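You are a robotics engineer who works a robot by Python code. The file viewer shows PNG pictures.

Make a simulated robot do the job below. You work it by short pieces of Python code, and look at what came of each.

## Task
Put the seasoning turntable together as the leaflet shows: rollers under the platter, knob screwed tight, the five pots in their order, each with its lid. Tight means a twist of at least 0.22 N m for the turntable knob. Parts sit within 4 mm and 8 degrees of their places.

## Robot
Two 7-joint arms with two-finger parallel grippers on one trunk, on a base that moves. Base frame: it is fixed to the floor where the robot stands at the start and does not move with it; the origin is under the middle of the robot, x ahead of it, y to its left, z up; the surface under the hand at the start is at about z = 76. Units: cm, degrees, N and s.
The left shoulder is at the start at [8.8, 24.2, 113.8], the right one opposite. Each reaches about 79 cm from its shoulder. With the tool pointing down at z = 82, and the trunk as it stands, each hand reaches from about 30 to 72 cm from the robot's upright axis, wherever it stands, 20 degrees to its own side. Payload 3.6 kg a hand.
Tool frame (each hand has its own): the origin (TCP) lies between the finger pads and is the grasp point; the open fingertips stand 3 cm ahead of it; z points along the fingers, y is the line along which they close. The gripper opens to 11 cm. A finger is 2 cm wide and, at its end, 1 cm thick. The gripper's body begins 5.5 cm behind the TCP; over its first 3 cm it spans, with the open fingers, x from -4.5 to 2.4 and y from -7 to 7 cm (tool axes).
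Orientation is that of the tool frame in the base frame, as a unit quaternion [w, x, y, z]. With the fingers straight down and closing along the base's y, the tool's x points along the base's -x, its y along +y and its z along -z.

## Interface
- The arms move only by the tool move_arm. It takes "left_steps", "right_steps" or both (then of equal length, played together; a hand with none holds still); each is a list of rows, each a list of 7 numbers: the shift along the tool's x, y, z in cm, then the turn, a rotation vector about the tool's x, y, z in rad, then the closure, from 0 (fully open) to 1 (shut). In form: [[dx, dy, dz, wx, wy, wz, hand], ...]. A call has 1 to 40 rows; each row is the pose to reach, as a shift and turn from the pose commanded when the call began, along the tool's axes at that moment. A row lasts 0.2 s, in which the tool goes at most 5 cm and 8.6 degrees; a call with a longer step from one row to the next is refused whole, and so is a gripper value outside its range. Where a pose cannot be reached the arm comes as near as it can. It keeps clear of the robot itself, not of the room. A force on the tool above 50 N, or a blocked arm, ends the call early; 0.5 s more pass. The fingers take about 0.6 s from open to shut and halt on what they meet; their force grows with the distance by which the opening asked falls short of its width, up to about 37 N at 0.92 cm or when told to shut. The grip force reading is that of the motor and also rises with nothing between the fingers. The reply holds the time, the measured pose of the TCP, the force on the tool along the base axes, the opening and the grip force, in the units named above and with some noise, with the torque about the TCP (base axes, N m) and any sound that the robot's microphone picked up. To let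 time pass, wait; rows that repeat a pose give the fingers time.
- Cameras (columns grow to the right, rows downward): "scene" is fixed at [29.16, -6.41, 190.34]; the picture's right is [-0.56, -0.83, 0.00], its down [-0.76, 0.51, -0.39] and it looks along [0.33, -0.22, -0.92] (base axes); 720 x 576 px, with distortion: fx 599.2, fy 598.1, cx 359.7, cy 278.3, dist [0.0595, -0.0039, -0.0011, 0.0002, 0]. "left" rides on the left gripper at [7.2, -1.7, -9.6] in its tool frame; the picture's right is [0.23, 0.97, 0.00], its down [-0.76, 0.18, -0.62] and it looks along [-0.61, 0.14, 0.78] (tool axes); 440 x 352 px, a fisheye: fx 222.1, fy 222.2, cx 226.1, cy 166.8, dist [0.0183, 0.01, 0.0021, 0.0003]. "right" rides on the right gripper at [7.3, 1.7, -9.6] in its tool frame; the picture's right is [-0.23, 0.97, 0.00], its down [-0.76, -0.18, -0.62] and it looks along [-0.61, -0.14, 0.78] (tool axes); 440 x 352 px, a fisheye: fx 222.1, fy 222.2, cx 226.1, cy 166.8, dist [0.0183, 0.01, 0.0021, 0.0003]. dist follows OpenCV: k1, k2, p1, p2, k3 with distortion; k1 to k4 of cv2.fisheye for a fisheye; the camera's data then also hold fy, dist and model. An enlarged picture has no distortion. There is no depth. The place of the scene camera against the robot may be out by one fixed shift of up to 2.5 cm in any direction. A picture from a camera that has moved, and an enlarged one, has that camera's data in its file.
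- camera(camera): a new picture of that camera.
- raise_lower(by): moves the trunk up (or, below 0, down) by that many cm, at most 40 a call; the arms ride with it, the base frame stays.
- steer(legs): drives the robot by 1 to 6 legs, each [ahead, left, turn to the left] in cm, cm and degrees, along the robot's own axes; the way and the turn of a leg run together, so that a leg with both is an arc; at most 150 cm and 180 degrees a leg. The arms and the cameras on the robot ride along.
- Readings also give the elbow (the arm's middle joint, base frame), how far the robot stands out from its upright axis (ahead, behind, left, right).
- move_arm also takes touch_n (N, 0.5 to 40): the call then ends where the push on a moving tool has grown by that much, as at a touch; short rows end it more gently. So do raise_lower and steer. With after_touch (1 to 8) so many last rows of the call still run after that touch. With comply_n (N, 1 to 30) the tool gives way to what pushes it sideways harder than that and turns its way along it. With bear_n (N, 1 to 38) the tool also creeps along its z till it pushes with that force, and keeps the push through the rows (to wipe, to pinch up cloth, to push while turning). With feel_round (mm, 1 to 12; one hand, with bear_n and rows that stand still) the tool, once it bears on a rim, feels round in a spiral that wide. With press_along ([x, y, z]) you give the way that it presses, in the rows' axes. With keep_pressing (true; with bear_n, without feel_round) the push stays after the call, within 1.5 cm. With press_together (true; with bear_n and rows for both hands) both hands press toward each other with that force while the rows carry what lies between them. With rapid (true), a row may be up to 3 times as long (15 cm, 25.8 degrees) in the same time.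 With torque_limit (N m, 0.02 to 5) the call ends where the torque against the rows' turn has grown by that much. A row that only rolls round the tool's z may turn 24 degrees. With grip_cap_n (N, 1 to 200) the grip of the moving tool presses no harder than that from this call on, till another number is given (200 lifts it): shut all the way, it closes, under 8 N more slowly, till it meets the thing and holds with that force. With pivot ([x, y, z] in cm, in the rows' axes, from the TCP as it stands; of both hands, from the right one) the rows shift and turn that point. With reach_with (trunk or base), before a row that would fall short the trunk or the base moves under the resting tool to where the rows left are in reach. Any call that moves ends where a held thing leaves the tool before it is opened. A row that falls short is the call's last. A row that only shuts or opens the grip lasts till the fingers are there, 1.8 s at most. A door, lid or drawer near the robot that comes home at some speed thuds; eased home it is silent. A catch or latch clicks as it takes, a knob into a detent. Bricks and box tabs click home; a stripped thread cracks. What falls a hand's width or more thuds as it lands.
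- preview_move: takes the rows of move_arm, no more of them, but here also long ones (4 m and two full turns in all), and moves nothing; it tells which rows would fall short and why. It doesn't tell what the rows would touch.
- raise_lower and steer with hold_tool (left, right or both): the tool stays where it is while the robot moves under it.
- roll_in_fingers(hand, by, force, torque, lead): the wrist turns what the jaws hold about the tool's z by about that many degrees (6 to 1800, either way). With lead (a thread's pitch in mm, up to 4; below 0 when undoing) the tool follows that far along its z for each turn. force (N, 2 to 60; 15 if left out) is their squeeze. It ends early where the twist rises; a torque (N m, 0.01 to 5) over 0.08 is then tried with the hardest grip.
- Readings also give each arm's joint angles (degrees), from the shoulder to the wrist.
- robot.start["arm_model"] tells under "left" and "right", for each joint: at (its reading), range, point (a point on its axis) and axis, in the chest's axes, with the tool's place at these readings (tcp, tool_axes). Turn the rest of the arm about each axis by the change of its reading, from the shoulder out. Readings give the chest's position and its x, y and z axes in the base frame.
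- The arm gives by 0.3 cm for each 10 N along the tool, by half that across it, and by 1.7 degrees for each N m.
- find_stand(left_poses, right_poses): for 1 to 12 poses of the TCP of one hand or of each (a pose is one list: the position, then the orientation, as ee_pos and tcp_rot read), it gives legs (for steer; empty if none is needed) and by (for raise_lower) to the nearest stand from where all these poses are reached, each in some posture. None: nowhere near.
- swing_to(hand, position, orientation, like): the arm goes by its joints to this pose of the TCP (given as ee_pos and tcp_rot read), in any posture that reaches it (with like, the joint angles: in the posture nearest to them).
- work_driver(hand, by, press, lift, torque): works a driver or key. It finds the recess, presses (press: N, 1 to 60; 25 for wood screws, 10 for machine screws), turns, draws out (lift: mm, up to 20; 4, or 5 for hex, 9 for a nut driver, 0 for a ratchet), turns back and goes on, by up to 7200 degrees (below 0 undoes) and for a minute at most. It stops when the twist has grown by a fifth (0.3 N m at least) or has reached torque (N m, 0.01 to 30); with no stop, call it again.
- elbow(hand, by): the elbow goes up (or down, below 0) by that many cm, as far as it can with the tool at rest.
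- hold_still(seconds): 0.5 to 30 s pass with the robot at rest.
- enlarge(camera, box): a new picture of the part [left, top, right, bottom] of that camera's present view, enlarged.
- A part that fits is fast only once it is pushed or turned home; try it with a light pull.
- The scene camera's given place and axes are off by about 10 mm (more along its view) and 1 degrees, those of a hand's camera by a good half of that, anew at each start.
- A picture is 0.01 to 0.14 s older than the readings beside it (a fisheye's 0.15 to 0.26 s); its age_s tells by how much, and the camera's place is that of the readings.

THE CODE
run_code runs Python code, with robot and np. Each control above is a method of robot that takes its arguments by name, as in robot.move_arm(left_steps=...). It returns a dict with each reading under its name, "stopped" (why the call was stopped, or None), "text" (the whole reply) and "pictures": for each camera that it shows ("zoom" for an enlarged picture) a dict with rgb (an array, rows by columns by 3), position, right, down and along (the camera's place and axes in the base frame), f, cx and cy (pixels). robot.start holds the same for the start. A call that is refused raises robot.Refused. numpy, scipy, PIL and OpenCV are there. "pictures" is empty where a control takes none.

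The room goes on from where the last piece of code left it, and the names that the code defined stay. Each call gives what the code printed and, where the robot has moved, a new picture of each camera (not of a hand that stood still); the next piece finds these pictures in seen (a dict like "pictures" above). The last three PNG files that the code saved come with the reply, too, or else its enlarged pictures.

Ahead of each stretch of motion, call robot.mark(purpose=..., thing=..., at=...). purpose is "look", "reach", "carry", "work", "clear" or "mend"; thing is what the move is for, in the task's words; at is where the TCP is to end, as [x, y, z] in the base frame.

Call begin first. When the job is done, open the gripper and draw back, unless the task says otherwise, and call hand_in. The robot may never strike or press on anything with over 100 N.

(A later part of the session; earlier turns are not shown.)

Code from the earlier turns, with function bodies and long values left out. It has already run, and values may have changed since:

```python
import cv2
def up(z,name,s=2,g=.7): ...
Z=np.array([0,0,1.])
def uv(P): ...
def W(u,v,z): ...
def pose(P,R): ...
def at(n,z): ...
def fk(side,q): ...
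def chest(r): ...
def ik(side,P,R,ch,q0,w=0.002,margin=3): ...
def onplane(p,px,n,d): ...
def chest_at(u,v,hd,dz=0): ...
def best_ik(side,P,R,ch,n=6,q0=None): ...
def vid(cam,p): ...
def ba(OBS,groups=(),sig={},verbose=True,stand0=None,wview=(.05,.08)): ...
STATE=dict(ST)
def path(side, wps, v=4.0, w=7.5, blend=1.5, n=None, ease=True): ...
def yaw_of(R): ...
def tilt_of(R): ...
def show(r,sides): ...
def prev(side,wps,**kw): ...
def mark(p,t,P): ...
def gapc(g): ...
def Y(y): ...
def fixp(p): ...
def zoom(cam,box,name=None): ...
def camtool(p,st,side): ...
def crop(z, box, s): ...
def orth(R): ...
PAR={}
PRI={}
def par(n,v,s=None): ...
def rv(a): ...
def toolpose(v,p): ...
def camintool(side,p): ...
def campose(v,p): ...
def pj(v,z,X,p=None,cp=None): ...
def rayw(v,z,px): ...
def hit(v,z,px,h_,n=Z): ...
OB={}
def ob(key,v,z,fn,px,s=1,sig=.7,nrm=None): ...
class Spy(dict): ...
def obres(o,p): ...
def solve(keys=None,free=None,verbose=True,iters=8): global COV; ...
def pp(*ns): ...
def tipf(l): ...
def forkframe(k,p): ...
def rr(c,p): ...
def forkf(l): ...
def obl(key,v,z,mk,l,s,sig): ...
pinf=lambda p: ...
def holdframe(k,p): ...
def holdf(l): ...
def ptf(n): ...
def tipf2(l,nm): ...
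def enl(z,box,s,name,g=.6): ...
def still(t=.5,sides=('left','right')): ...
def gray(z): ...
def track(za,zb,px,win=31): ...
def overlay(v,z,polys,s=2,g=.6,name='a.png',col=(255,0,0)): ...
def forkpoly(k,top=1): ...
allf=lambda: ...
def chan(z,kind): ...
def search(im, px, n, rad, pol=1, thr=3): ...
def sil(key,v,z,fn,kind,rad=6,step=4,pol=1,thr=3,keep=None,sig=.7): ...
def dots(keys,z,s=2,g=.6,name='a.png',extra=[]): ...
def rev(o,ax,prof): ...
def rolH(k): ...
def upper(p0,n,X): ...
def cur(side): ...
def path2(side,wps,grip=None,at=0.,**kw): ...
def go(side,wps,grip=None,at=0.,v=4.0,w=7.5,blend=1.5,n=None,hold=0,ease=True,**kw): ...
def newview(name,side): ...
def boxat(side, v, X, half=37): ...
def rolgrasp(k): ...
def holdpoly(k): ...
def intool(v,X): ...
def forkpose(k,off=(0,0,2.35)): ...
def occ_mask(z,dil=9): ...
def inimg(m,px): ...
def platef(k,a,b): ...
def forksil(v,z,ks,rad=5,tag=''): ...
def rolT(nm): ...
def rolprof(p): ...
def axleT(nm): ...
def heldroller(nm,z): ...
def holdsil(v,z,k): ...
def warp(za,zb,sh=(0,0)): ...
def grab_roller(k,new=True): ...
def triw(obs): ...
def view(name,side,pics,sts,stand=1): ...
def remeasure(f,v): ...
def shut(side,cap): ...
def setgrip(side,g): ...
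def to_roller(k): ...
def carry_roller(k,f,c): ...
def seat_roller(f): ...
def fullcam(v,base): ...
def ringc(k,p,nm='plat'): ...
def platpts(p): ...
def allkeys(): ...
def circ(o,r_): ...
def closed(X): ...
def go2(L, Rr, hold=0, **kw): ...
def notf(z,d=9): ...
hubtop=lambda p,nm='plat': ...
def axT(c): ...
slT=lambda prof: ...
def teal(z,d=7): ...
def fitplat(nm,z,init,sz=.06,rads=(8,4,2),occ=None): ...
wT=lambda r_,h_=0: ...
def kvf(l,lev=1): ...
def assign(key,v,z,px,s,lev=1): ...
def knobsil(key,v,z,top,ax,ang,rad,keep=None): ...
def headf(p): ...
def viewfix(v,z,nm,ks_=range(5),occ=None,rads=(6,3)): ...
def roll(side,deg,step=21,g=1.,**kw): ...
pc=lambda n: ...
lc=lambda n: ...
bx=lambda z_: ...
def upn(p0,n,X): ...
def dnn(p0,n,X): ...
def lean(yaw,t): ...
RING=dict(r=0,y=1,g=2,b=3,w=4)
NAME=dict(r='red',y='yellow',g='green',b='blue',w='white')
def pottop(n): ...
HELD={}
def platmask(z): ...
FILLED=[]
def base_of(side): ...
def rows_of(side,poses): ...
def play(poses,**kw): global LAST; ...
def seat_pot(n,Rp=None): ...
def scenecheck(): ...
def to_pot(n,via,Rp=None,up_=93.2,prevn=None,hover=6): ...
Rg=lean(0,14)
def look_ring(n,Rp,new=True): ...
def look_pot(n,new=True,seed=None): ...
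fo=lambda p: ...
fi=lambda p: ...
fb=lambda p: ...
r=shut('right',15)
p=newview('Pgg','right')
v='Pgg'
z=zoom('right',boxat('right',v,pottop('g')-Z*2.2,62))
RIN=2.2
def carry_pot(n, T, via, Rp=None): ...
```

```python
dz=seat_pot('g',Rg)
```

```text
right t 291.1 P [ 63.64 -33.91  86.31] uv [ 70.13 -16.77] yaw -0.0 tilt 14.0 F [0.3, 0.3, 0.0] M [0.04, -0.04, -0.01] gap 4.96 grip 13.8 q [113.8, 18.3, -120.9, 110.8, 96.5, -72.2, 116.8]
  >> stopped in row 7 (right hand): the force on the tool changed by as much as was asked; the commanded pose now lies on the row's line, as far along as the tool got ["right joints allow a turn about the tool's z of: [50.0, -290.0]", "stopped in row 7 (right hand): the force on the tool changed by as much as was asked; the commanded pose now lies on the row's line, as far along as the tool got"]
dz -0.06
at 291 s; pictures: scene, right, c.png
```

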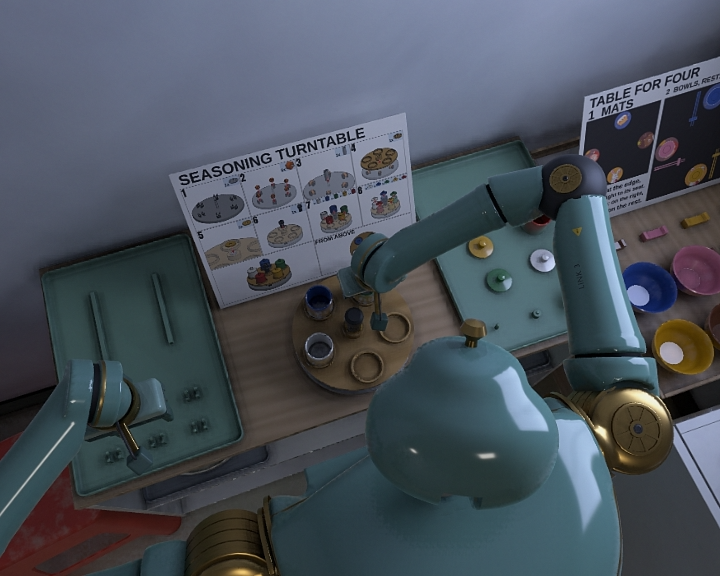

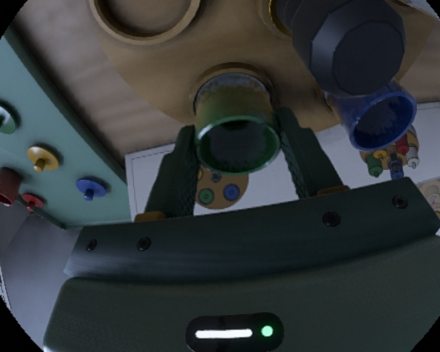

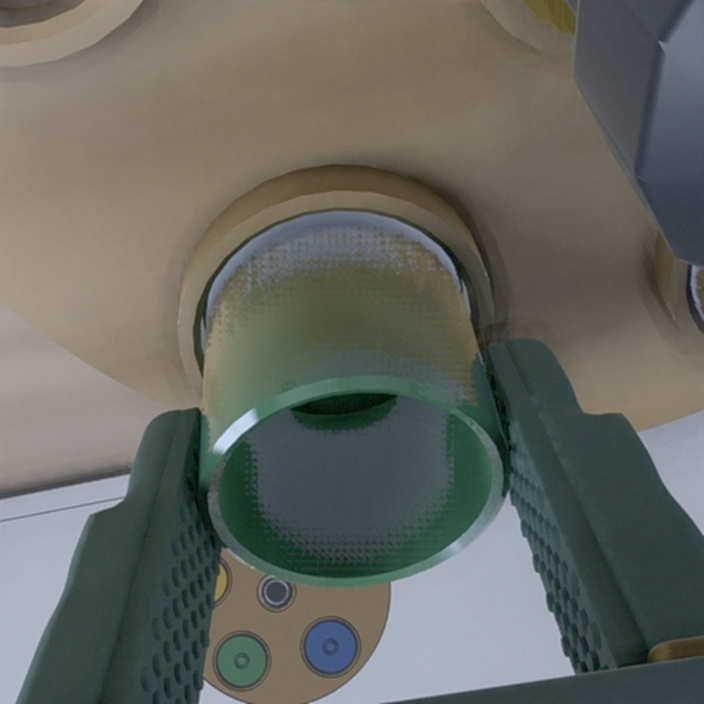

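```python
FILLED.append(RING['g'])
def look_pot(n):
    v='Pg'+n;newview(v,'right')
    PAR['v_'+v][:]=0;T=pottop(n);z=zoom('right',boxat('right',v,T-Z*2.,66));nm='pt'+n
    PAR.pop(nm,None);PRI.pop(nm,None);par(nm,T-Z*.14,[.5,.5,.1]);f=lambda p:circ(p[nm]+Z*.12,RIN)
    for rad in(12,6,3):
        sil('hq'+n+'s',v,z,f,'dark',rad,5,thr=4);solve(['hq'+n+'s'],[nm],verbose=False)
    T=PAR[nm].copy();c=intool(v,T);print('pot top',T,T-pottop(n),'in tool',c,'rms',np.std(obres(OB['hq'+n+'s'],PAR)).round(1))
    dots(['hq'+n+'s'],z,1.8,extra=[(v,closed(circ(np.r_[T[:2],76.55],2.5))),(v,closed(circ(T+Z*.1,2.5)))]);return T
def to_pot(n,via,Rp=None,up_=93.2,prevn=None,hover=6):
    Rp=Y(0) if Rp is None else Rp
    P0,R0_=cur('right');Pg=pottop(n)-Rp[:,2]*.7
    a=P0.copy();a[2]=up_
    Rw=[(a,R0_)]+[(q,Rp) for q in via]+[(Pg+Z*hover,Rp),(Pg,Rp)]
    t=robot.preview_move(right_steps=rows_of('right',path2('right',Rw)))['text'];assert 'every row' in t,t
    mark('clear',NAME[prevn]+' pot',P0+Z*4);setgrip('right',gapc(6.7))
    mark('reach',NAME[n]+' pot',Pg)
    r=go('right',Rw,v=3.6,blend=1.,hold=1)
    e=cur('right')[0]-Pg;print('landed',uv(e));assert r['stopped'] is None and np.linalg.norm(e)<.6
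    r=shut('right',15);assert 4.6<r['right_finger_gap']<5.15
    return look_pot(n)
T=to_pot('y',[W(66,-29,93),W(58.5,-50,90.5)],prevn='g',up_=92)
```

```text
right t 291.4 P [ 63.63 -33.95  86.29] uv [ 70.13 -16.81] yaw -0.0 tilt 14.0 F [0.7, -0.2, -0.1] M [0.03, 0.0, 0.02] gap 6.71 grip 0.1 q [113.8, 18.3, -121.0, 111.0, 96.3, -72.2, 117.0]
  >> None ["right joints allow a turn about the tool's z of: [50.0, -290.0]"]
right t 295.5 P [ 40.29 -69.89  82.05] uv [ 56.61 -57.48] yaw -0.2 tilt 0.2 F [-0.3, -0.3, -1.1] M [0.02, 0.05, -0.03] gap 6.71 grip 0.0 q [116.3, 97.2, -129.5, 118.3, 99.7, -82.7, 48.6]
  >> None ["right joints allow a turn about the tool's z of: [120.0, -220.0]"]
landed [-0.26  0.1   0.12]
right t 297.0 P [ 40.24 -69.92  82.05] uv [ 56.57 -57.52] yaw -0.2 tilt 0.2 F [-0.7, -0.2, 1.9] M [0.02, 0.03, -0.01] gap 4.9 grip 12.8 q [116.1, 97.0, -129.5, 118.1, 99.8, -82.5, 48.4]
  >> None ["right joints allow a turn about the tool's z of: [120.0, -220.0]"]
pot top [ 40.57 -70.06  81.02] [ 0.06 -0.01 -0.2 ] in tool [-0.28  0.    0.97] rms 0.2
at 297 s; pictures: scene, right, a.png
```

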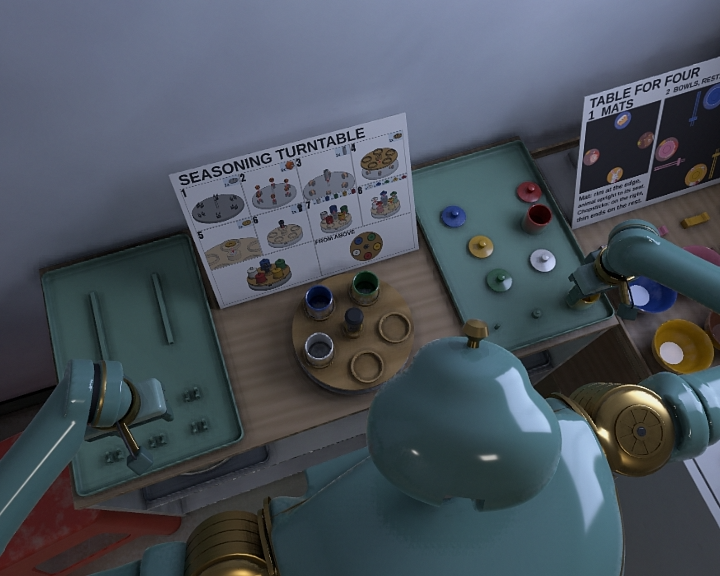

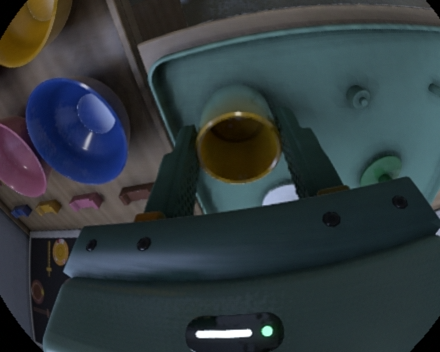

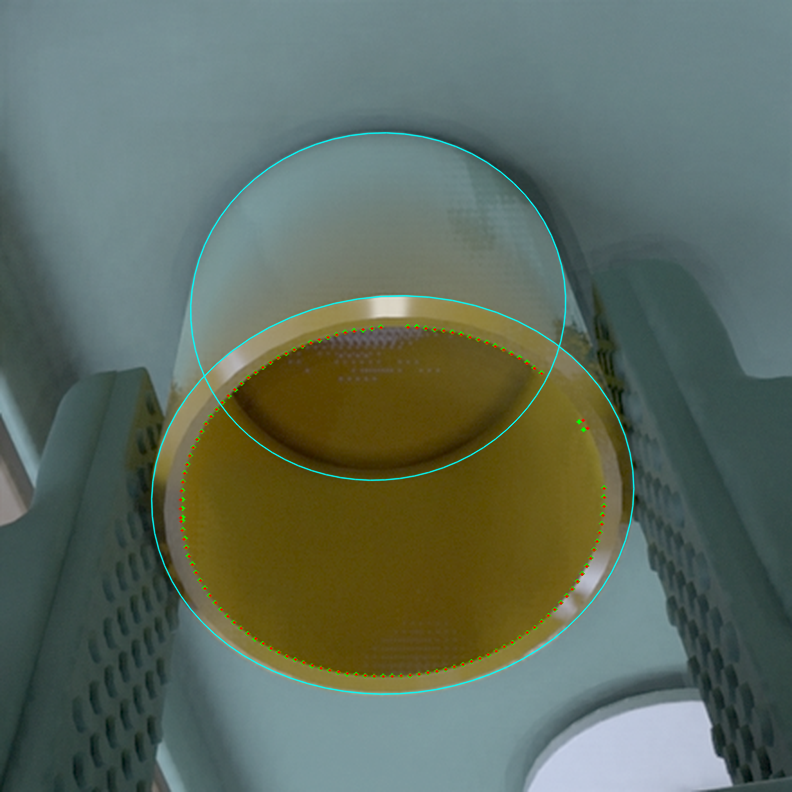

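```python
carry_pot('y',T,[W(58,-49,89.5),W(61,-28,91)])
```

```text
right t 300.3 P [ 54.68 -34.45  87.8 ] uv [ 61.6  -19.55] yaw -0.2 tilt 0.3 F [0.4, -0.2, -0.9] M [-0.01, -0.03, -0.01] gap 4.9 grip 12.6 q [108.7, 28.4, -111.0, 123.3, 110.5, -85.2, 119.6]
  >> None ["right joints allow a turn about the tool's z of: [60.0, -320.0]"]
Pry [ 0.09  0.04  0.08  0.05 -0.01  0.01] [0.1, 0.4, 0.4]
held [-0.3  -0.01  1.01] ring - bottom (uvz) [-0.23 -0.11 -0.72] rms 0.3
at 300 s; pictures: scene, right, b.png
```

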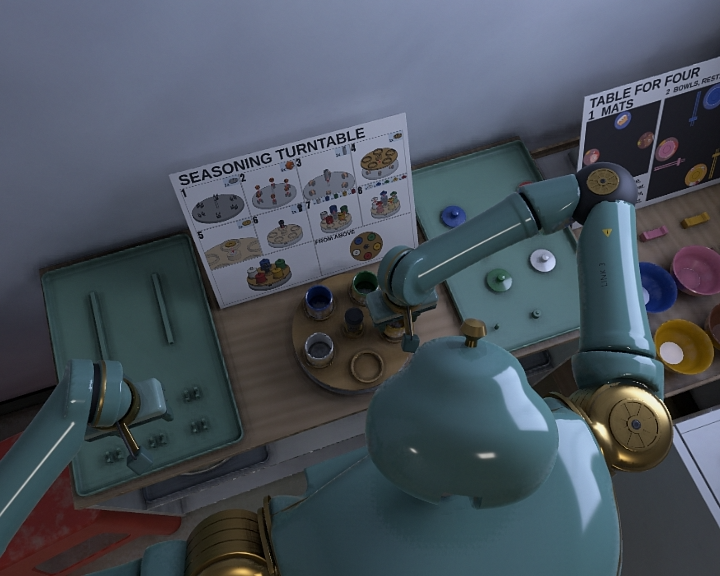

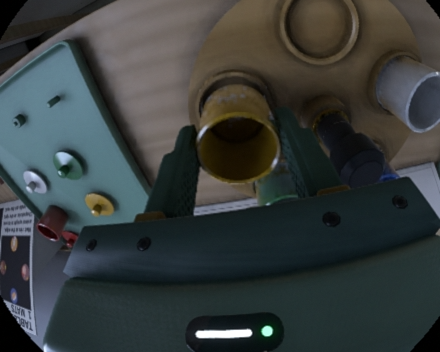

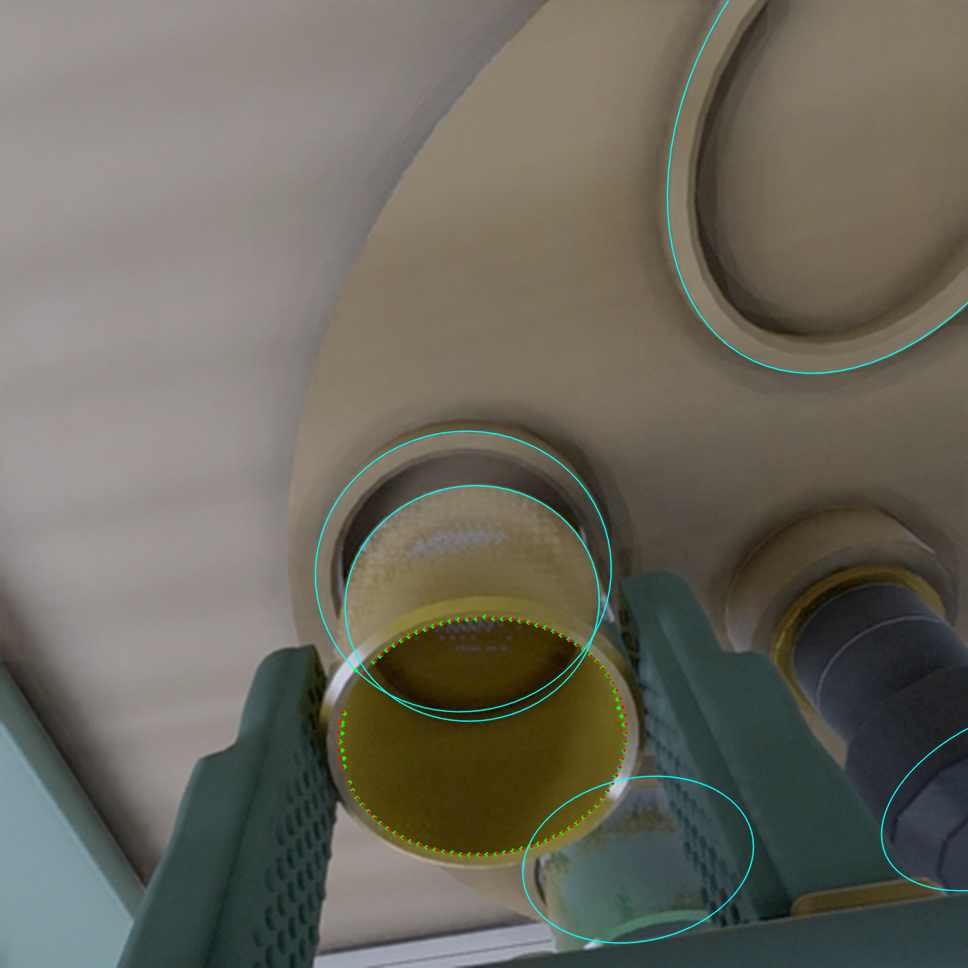

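```python
dz=seat_pot('y')
```

```text
right t 302.4 P [ 54.55 -34.5   86.45] uv [ 61.48 -19.64] yaw -0.2 tilt 0.2 F [0.4, -0.4, -0.1] M [0.0, -0.02, 0.0] gap 4.9 grip 13.0 q [106.6, 28.1, -112.1, 122.8, 107.5, -84.3, 119.7]
  >> stopped in row 7 (right hand): the force on the tool changed by as much as was asked; the commanded pose now lies on the row's line, as far along as the tool got ["right joints allow a turn about the tool's z of: [60.0, -320.0]", "stopped in row 7 (right hand): the force on the tool changed by as much as was asked; the commanded pose now lies on the row's line, as far along as the tool got"]
dz 0.04
at 302 s; pictures: scene, right, c.png
```

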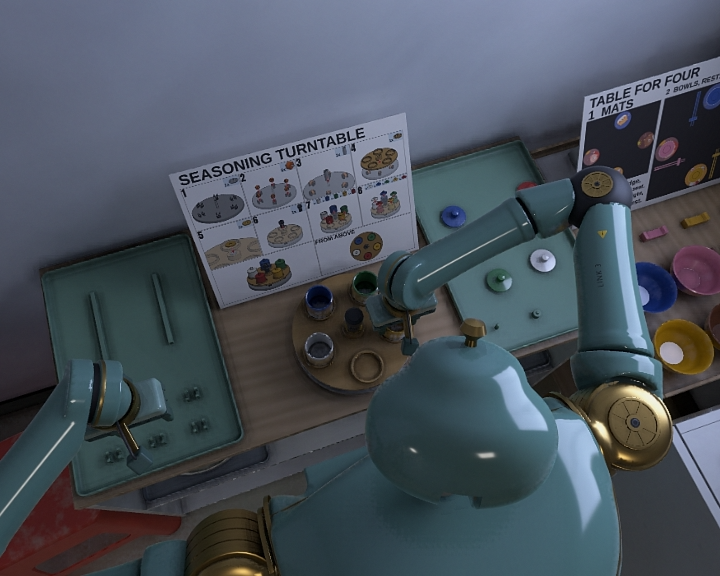

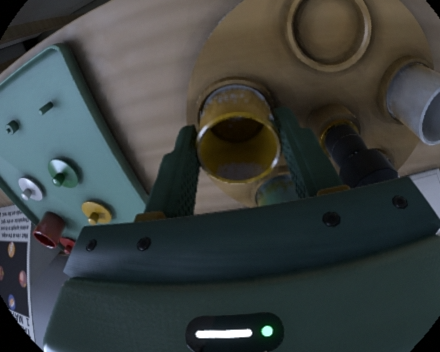

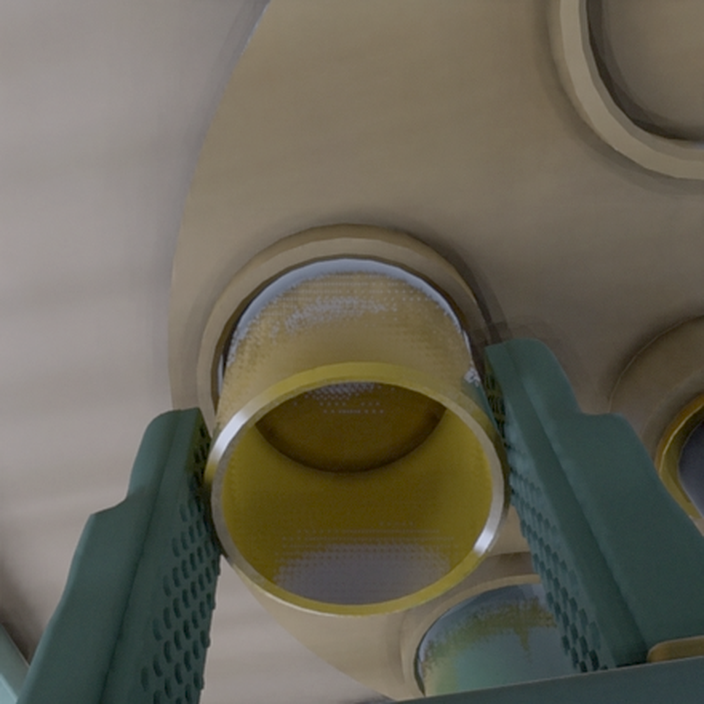

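```python
FILLED.append(RING['y'])
T=to_pot('r',[W(64.5,-30,92),W(73,-50,90)],prevn='y',up_=91.5)
```

```text
right t 303.0 P [ 54.55 -34.63  86.35] uv [ 61.52 -19.76] yaw -0.2 tilt 0.1 F [0.0, -0.5, -0.1] M [-0.02, 0.0, 0.01] gap 6.72 grip 0.1 q [106.6, 28.3, -112.1, 122.8, 107.4, -84.2, 119.6]
  >> None ["right joints allow a turn about the tool's z of: [60.0, -320.0]"]
right t 306.7 P [ 58.29 -73.17  81.79] uv [ 74.85 -56.11] yaw -0.1 tilt 0.1 F [-0.4, 0.4, -1.0] M [0.02, 0.04, -0.01] gap 6.72 grip 0.1 q [95.9, 64.0, -106.1, 81.0, 114.3, -81.7, 41.0]
  >> None ["right joints allow a turn about the tool's z of: [140.0, -210.0]"]
landed [-0.16  0.08 -0.14]
right t 307.9 P [ 58.28 -73.19  81.79] uv [ 74.85 -56.14] yaw -0.1 tilt 0.1 F [-1.0, -0.1, 1.3] M [-0.02, 0.0, 0.02] gap 4.92 grip 14.5 q [95.9, 63.9, -106.0, 80.8, 114.5, -81.8, 40.9]
  >> None ["right joints allow a turn about the tool's z of: [140.0, -210.0]"]
pot top [ 58.54 -73.26  80.85] [ 0.11  0.02 -0.37] in tool [-0.19  0.01  0.87] rms 0.2
at 308 s; pictures: scene, right, a.png
```

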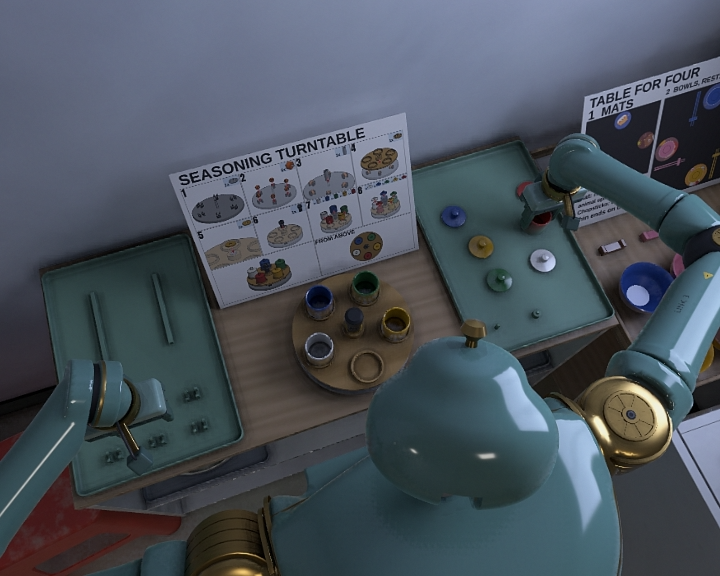

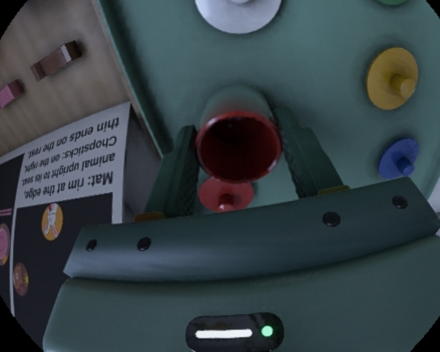

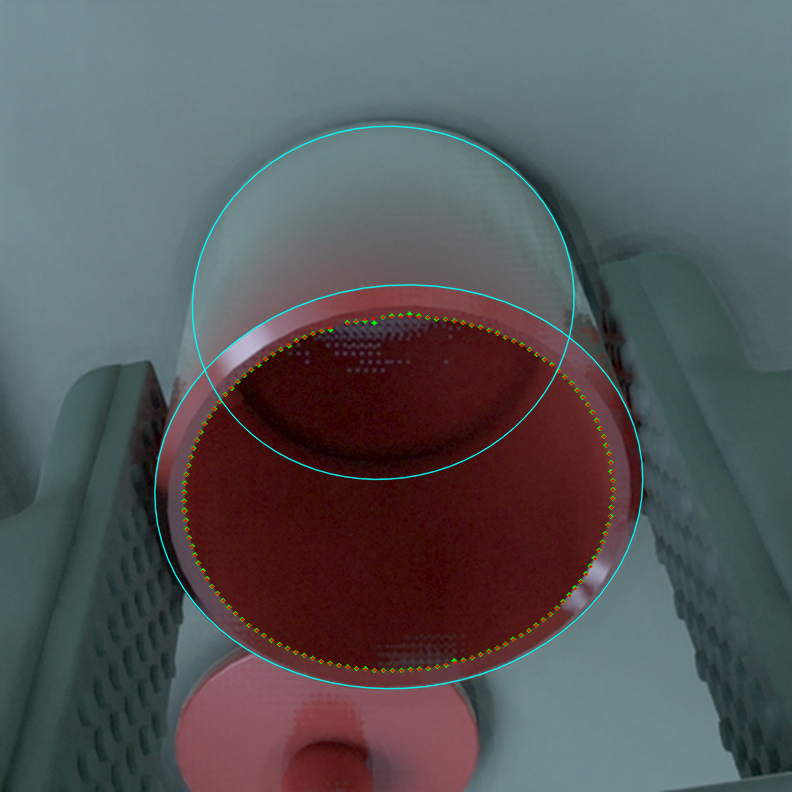

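```python
carry_pot('r',T,[W(69,-48,90),W(56,-25,92.3)])
```

```text
right t 312.0 P [ 51.23 -26.08  87.91] uv [ 56.15 -12.32] yaw -0.1 tilt 0.1 F [0.1, 0.1, -0.8] M [-0.04, 0.01, -0.01] gap 4.94 grip 13.7 q [108.3, 12.7, -109.6, 123.7, 110.2, -84.3, 135.4]
  >> None ["right joints allow a turn about the tool's z of: [40.0, -340.0]"]
Prr [ 0.11 -0.06  0.03  0.01 -0.03 -0.06] [0.6, 0.4]
held [-0.22 -0.01  0.91] ring - bottom (uvz) [-0.07  0.04 -1.01] rms 0.2
at 312 s; pictures: scene, right, b.png
```

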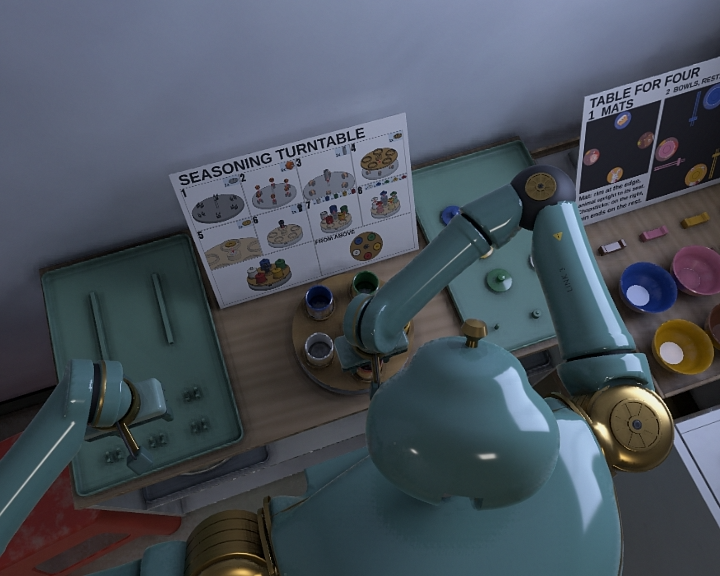

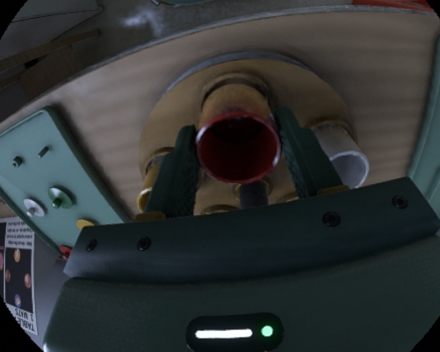

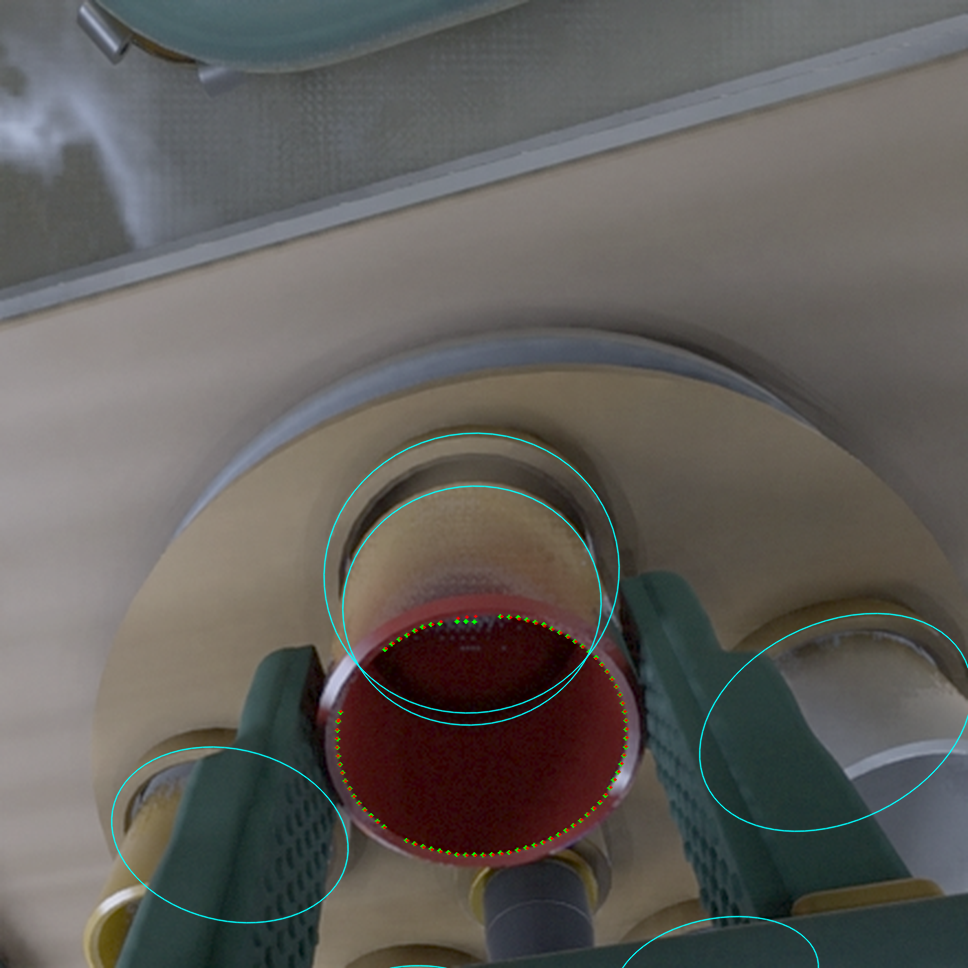

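```python
dz=seat_pot('r')
```

```text
right t 314.0 P [ 51.15 -25.97  86.31] uv [ 56.04 -12.24] yaw -0.1 tilt 0.1 F [-0.9, -0.4, 0.8] M [0.0, -0.01, -0.01] gap 4.94 grip 13.8 q [105.8, 12.4, -110.5, 122.9, 107.3, -84.4, 135.7]
  >> stopped in row 7 (right hand): the force on the tool changed by as much as was asked; the commanded pose now lies on the row's line, as far along as the tool got ["right joints allow a turn about the tool's z of: [40.0, -340.0]", "stopped in row 7 (right hand): the force on the tool changed by as much as was asked; the commanded pose now lies on the row's line, as far along as the tool got"]
dz 0.17
at 314 s; pictures: scene, right, c.png
```

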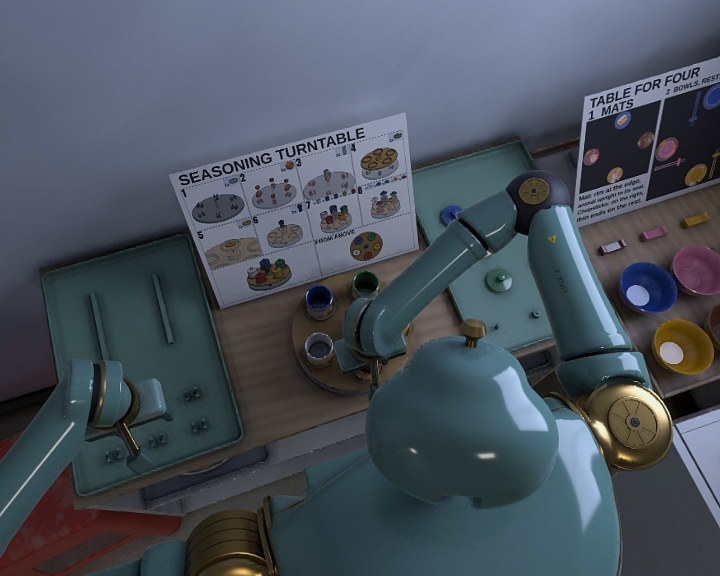

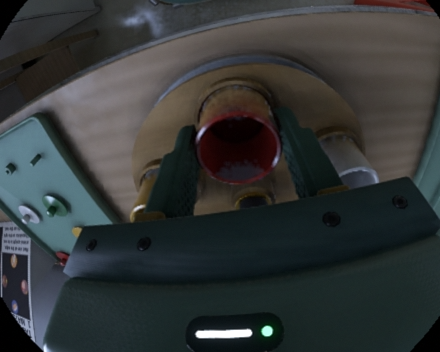

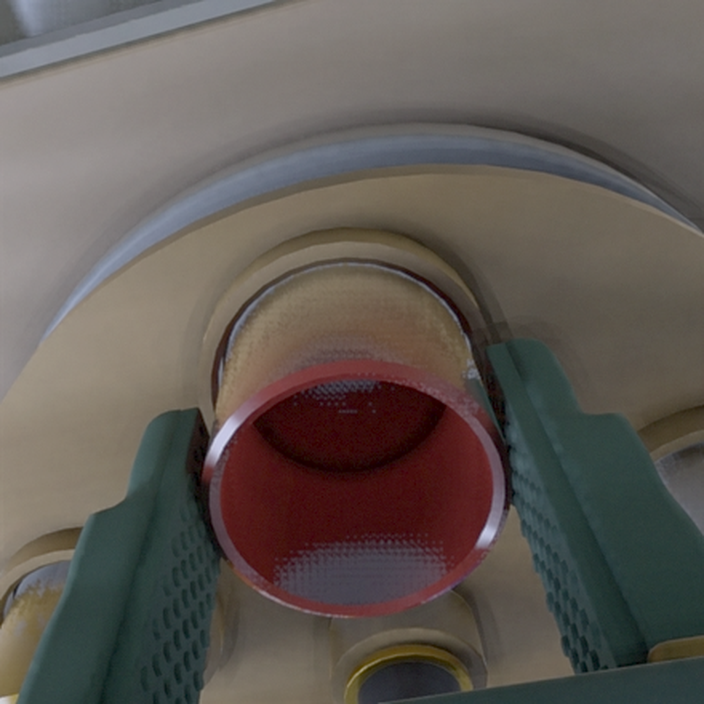

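```python
FILLED.append(RING['r'])
zs=zoom('scene',[468,255,528,303]);zLid=zs
L=np.r_[PAR['lid_g'],0]
overlay('S',zs,[closed(circ(L+Z*77.09,2.55)),closed(circ(L+Z*78.89,.7)),closed(circ(L+Z*77.4,.7))],1.3,.7,name='a.png')
up(zs,'b.png',1.3,.7)
up(zoom('scene',[310,175,420,265]),'c.png',1.5,.8)
```

```text
at 314 s; pictures: a.png, b.png, c.png
```

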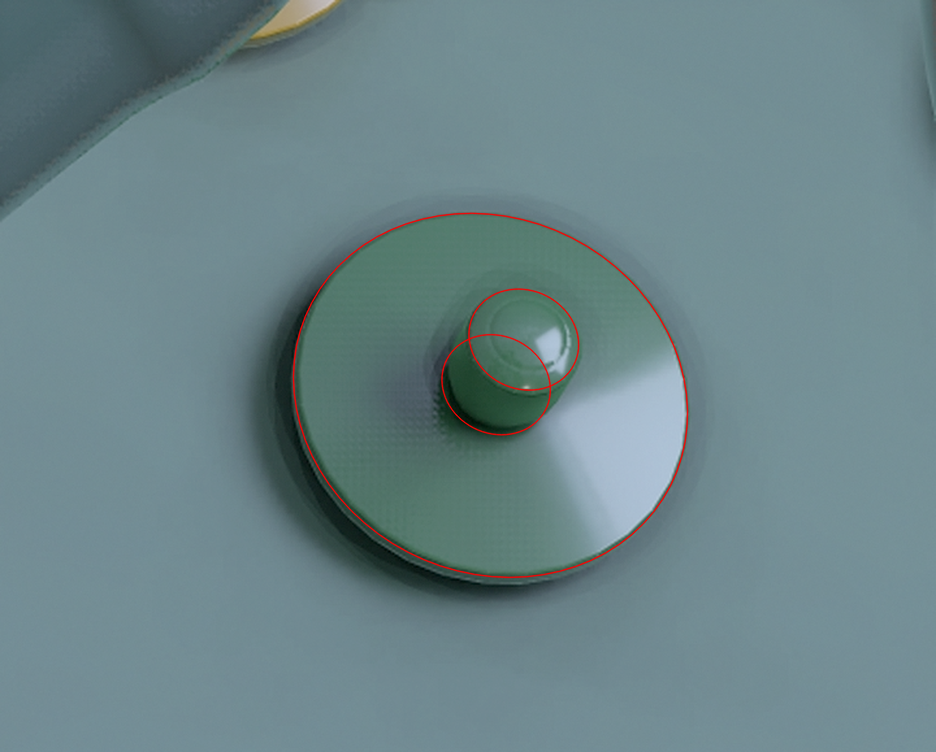

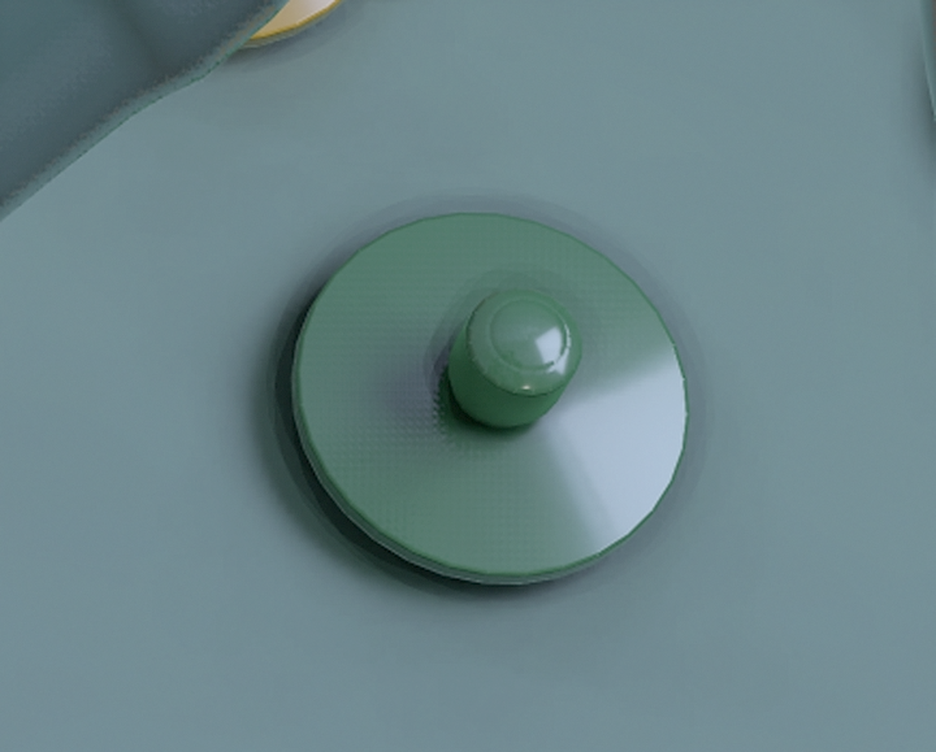

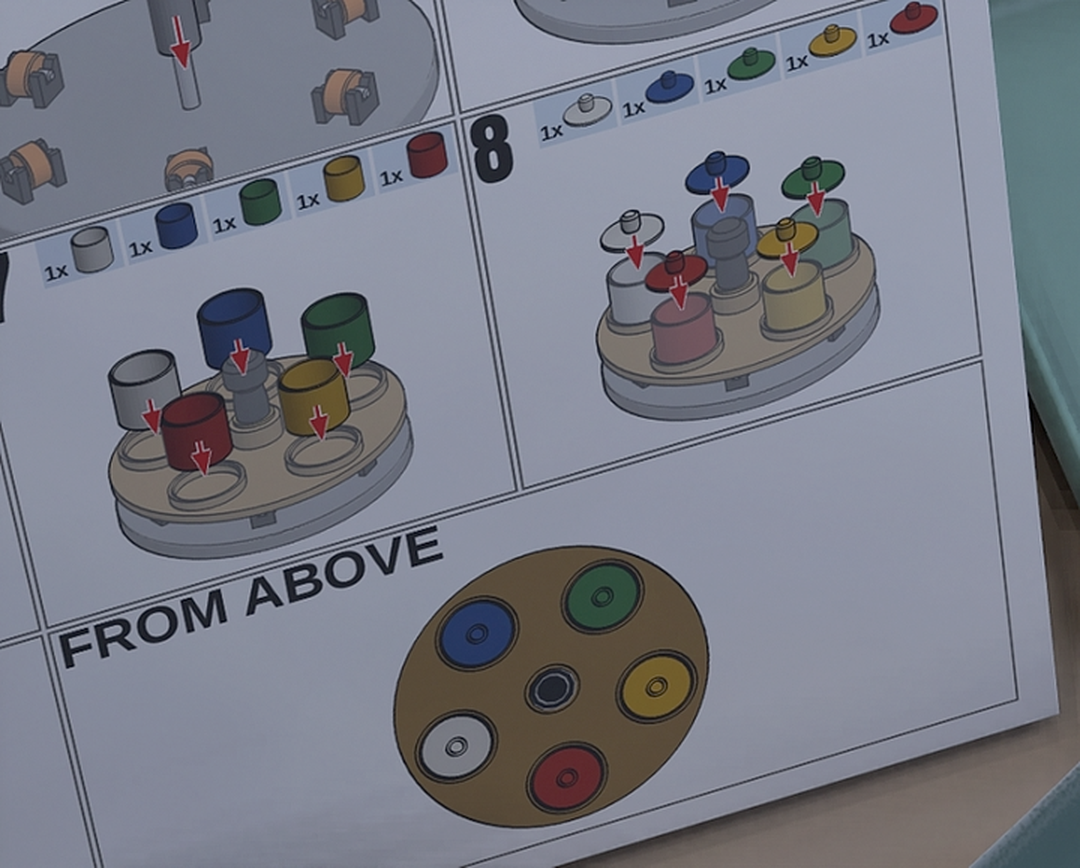

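```python
ZL=80.85
def to_lid(n,via,Rp=None,up_=92.,prev_='red pot',gap0=6.7,hover=4.5):
    Rp=Y(0) if Rp is None else Rp
    P0,R0_=cur('right');Pg=np.r_[PAR['lid_'+n],ZL-3]-Rp[:,2]*3
    a=P0.copy();a[2]=up_
    Rw=[(a,R0_)]+[(q,Rp) for q in via]+[(Pg+Z*hover,Rp),(Pg,Rp)]
    t=robot.preview_move(right_steps=rows_of('right',path2('right',Rw)))['text'];assert 'every row' in t,t
    mark('clear',prev_,P0+Z*4);setgrip('right',gapc(gap0))
    mark('reach',NAME[n]+' lid',Pg)
    r=go('right',Rw,grip=gapc(3.6),at=.5,v=3.6,blend=1.,hold=2)
    e=cur('right')[0]-Pg;print('landed',uv(e));assert r['stopped'] is None and np.linalg.norm(e)<.6
to_lid('w',[W(57,-26,92),W(65,-49,88)])
v='Lgw';newview(v,'right');L=np.r_[PAR['lid_w'],0]
z=zoom('right',boxat('right',v,L+Z*77.5,55))
overlay(v,z,[closed(circ(L+Z*77.12,2.55)),closed(circ(L+Z*78.85,.72)),closed(circ(L+Z*77.55,.72))],2,.8,name='a.png')
```

```text
right t 314.5 P [ 51.2  -25.97  86.27] uv [ 56.09 -12.23] yaw -0.1 tilt 0.0 F [0.5, -0.1, 0.4] M [-0.03, -0.02, -0.01] gap 6.73 grip 0.1 q [105.7, 12.4, -110.5, 122.8, 107.3, -84.4, 135.7]
  >> None ["right joints allow a turn about the tool's z of: [40.0, -340.0]"]
right t 318.6 P [ 51.18 -69.44  80.9 ] uv [ 67.03 -54.3 ] yaw 0.1 tilt 0.1 F [-0.3, -0.1, -0.4] M [0.01, 0.0, 0.01] gap 3.66 grip 0.1 q [100.3, 75.7, -114.1, 102.8, 105.6, -77.5, 50.4]
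  >> None ["right joints allow a turn about the tool's z of: [120.0, -220.0]"]
landed [0.2  0.05 0.05]
at 319 s; pictures: scene, right, a.png
```

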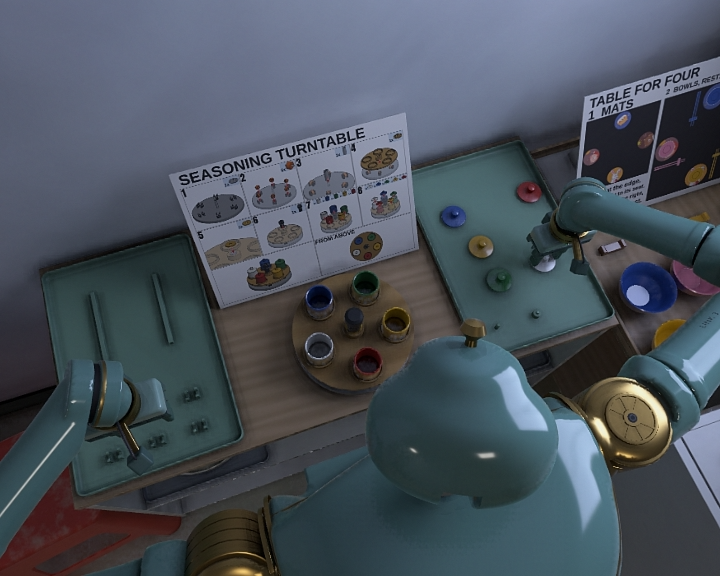

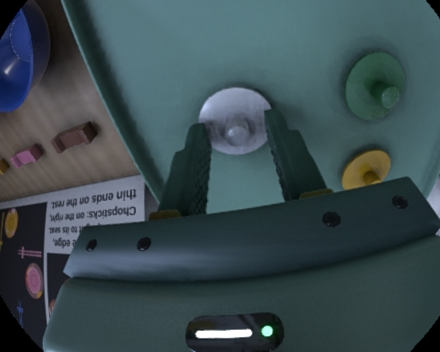

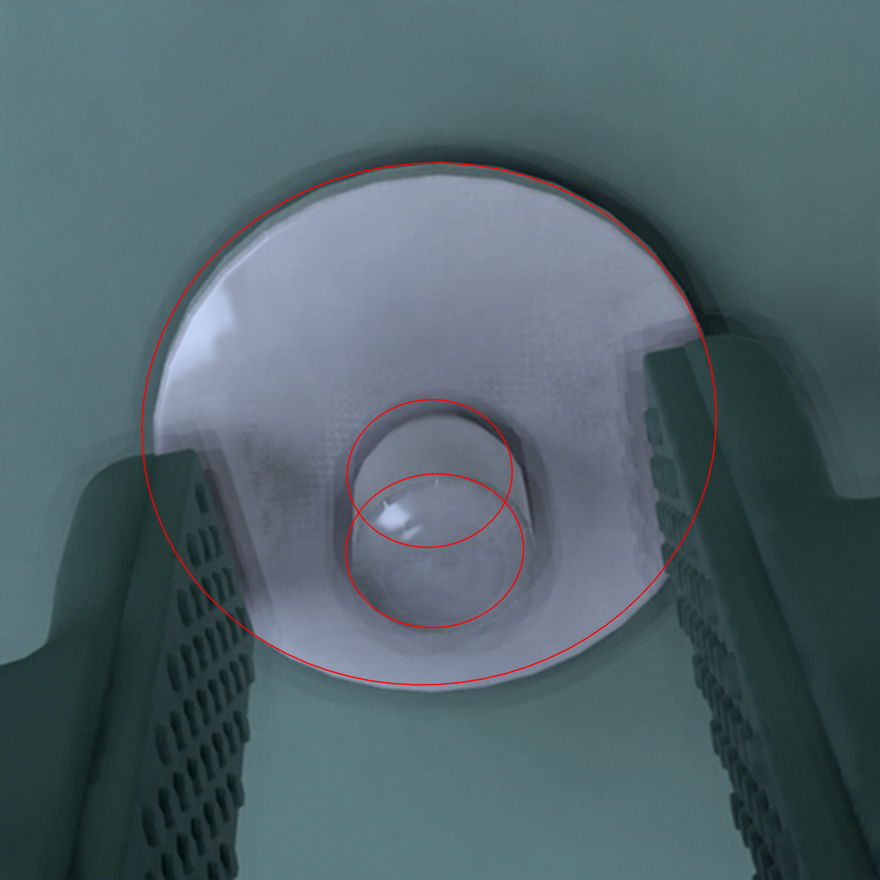

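```python
def fit_lid(n,v,z,kind,nm,zs=.1,rads=(8,4,2.5)):
    f=lambda p:circ(p[nm],2.5);gap=STATE['right_finger_gap']
    occ=teal_f(z)
    for rad in rads:
        k=sil(nm+'s',v,z,f,kind,rad,4,thr=3,keep=lambda p0,n_,X:~inimg(occ,p0));solve([nm+'s'],[nm],verbose=False)
    return k
def teal_f(z,m=.25):
    # picture mask of the two fingers
    g=STATE['right_finger_gap']/2;o=np.zeros(z['rgb'].shape[:2],np.uint8)
    for s in(-1,1):
        X=np.array([[x,s*y,zz] for x in(-1-m,1+m) for y in(g-m,g+1.1+m) for zz in(3+m,1.5)]+[[x,s*y,zz] for x in(-1-m,1+m) for y in(g-m,g+1.7+m) for zz in(1.5,-3)],float)
        cv2.fillConvexPoly(o,cv2.convexHull(pj('right',z,X).astype(np.int32)),1)
    return o>0
PAR.pop('ldw',None);PRI.pop('ldw',None);par('ldw',L+Z*77.15,[.3,.3,.15])
fit_lid('w',v,z,'gray','ldw');print('before',PAR['ldw'],intool(v,PAR['ldw']))
r=shut('right',15)
v='Lgw';newview(v,'right');PAR['v_'+v][:]=0;z=zoom('right',boxat('right',v,L+Z*77.5,55))
fit_lid('w',v,z,'gray','ldw');print('after',PAR['ldw'],intool(v,PAR['ldw']))
dots(['ldws'],z,2,.8,extra=[(v,closed(circ(PAR['ldw'],2.5)))])
zs=zoom('scene',[290,262,425,397]);zS10=zs
for n in 'wbgyr':
    nm='top'+n;PAR.pop(nm,None);PRI.pop(nm,None);par(nm,ringc(RING[n],PAR,'platD')+Z*3.95,[.2,.2,.03])
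    for rad in(4,2.5):
        sil(nm+'s','S',zs,lambda p,nm=nm:circ(p[nm],2.2),'dark',rad,3,thr=3);solve([nm+'s'],[nm],verbose=False)
    print(n,PAR[nm],uv(PAR[nm]-ringc(RING[n],PAR,'platD')),np.std(obres(OB[nm+'s'],PAR)).round(1))
dots(['top'+n+'s' for n in 'wbgyr'],zs,1.8,.6,name='b.png',extra=[('S',closed(circ(ringc(j,PAR,'platD'),3))) for j in range(5)])
```

```text
before [ 50.88 -69.3   77.48] [0.27 0.08 3.33]
right t 320.1 P [ 51.11 -69.44  80.81] uv [ 66.97 -54.32] yaw 0.2 tilt 0.1 F [0.0, 0.5, 1.3] M [-0.03, 0.02, 0.01] gap 1.36 grip 13.4 q [100.3, 75.7, -114.0, 102.9, 105.8, -77.8, 50.6]
  >> None ["right joints allow a turn about the tool's z of: [120.0, -220.0]"]
after [ 50.74 -69.37  77.46] [0.27 0.03 3.48]
w [ 58.42 -20.29  85.56] [-0.06 -0.04  3.95] 0.1
b [ 66.27 -25.22  85.56] [ 0.05 -0.04  3.95] 0.1
g [ 63.95 -34.07  85.56] [-0.   -0.02  3.95] 0.1
y [ 54.83 -34.62  85.56] [0.01 0.02 3.95] 0.2
r [ 51.37 -26.07  85.56] [-0.07  0.03  3.95] 0.1
at 320 s; pictures: scene, right, a.png, b.png
```

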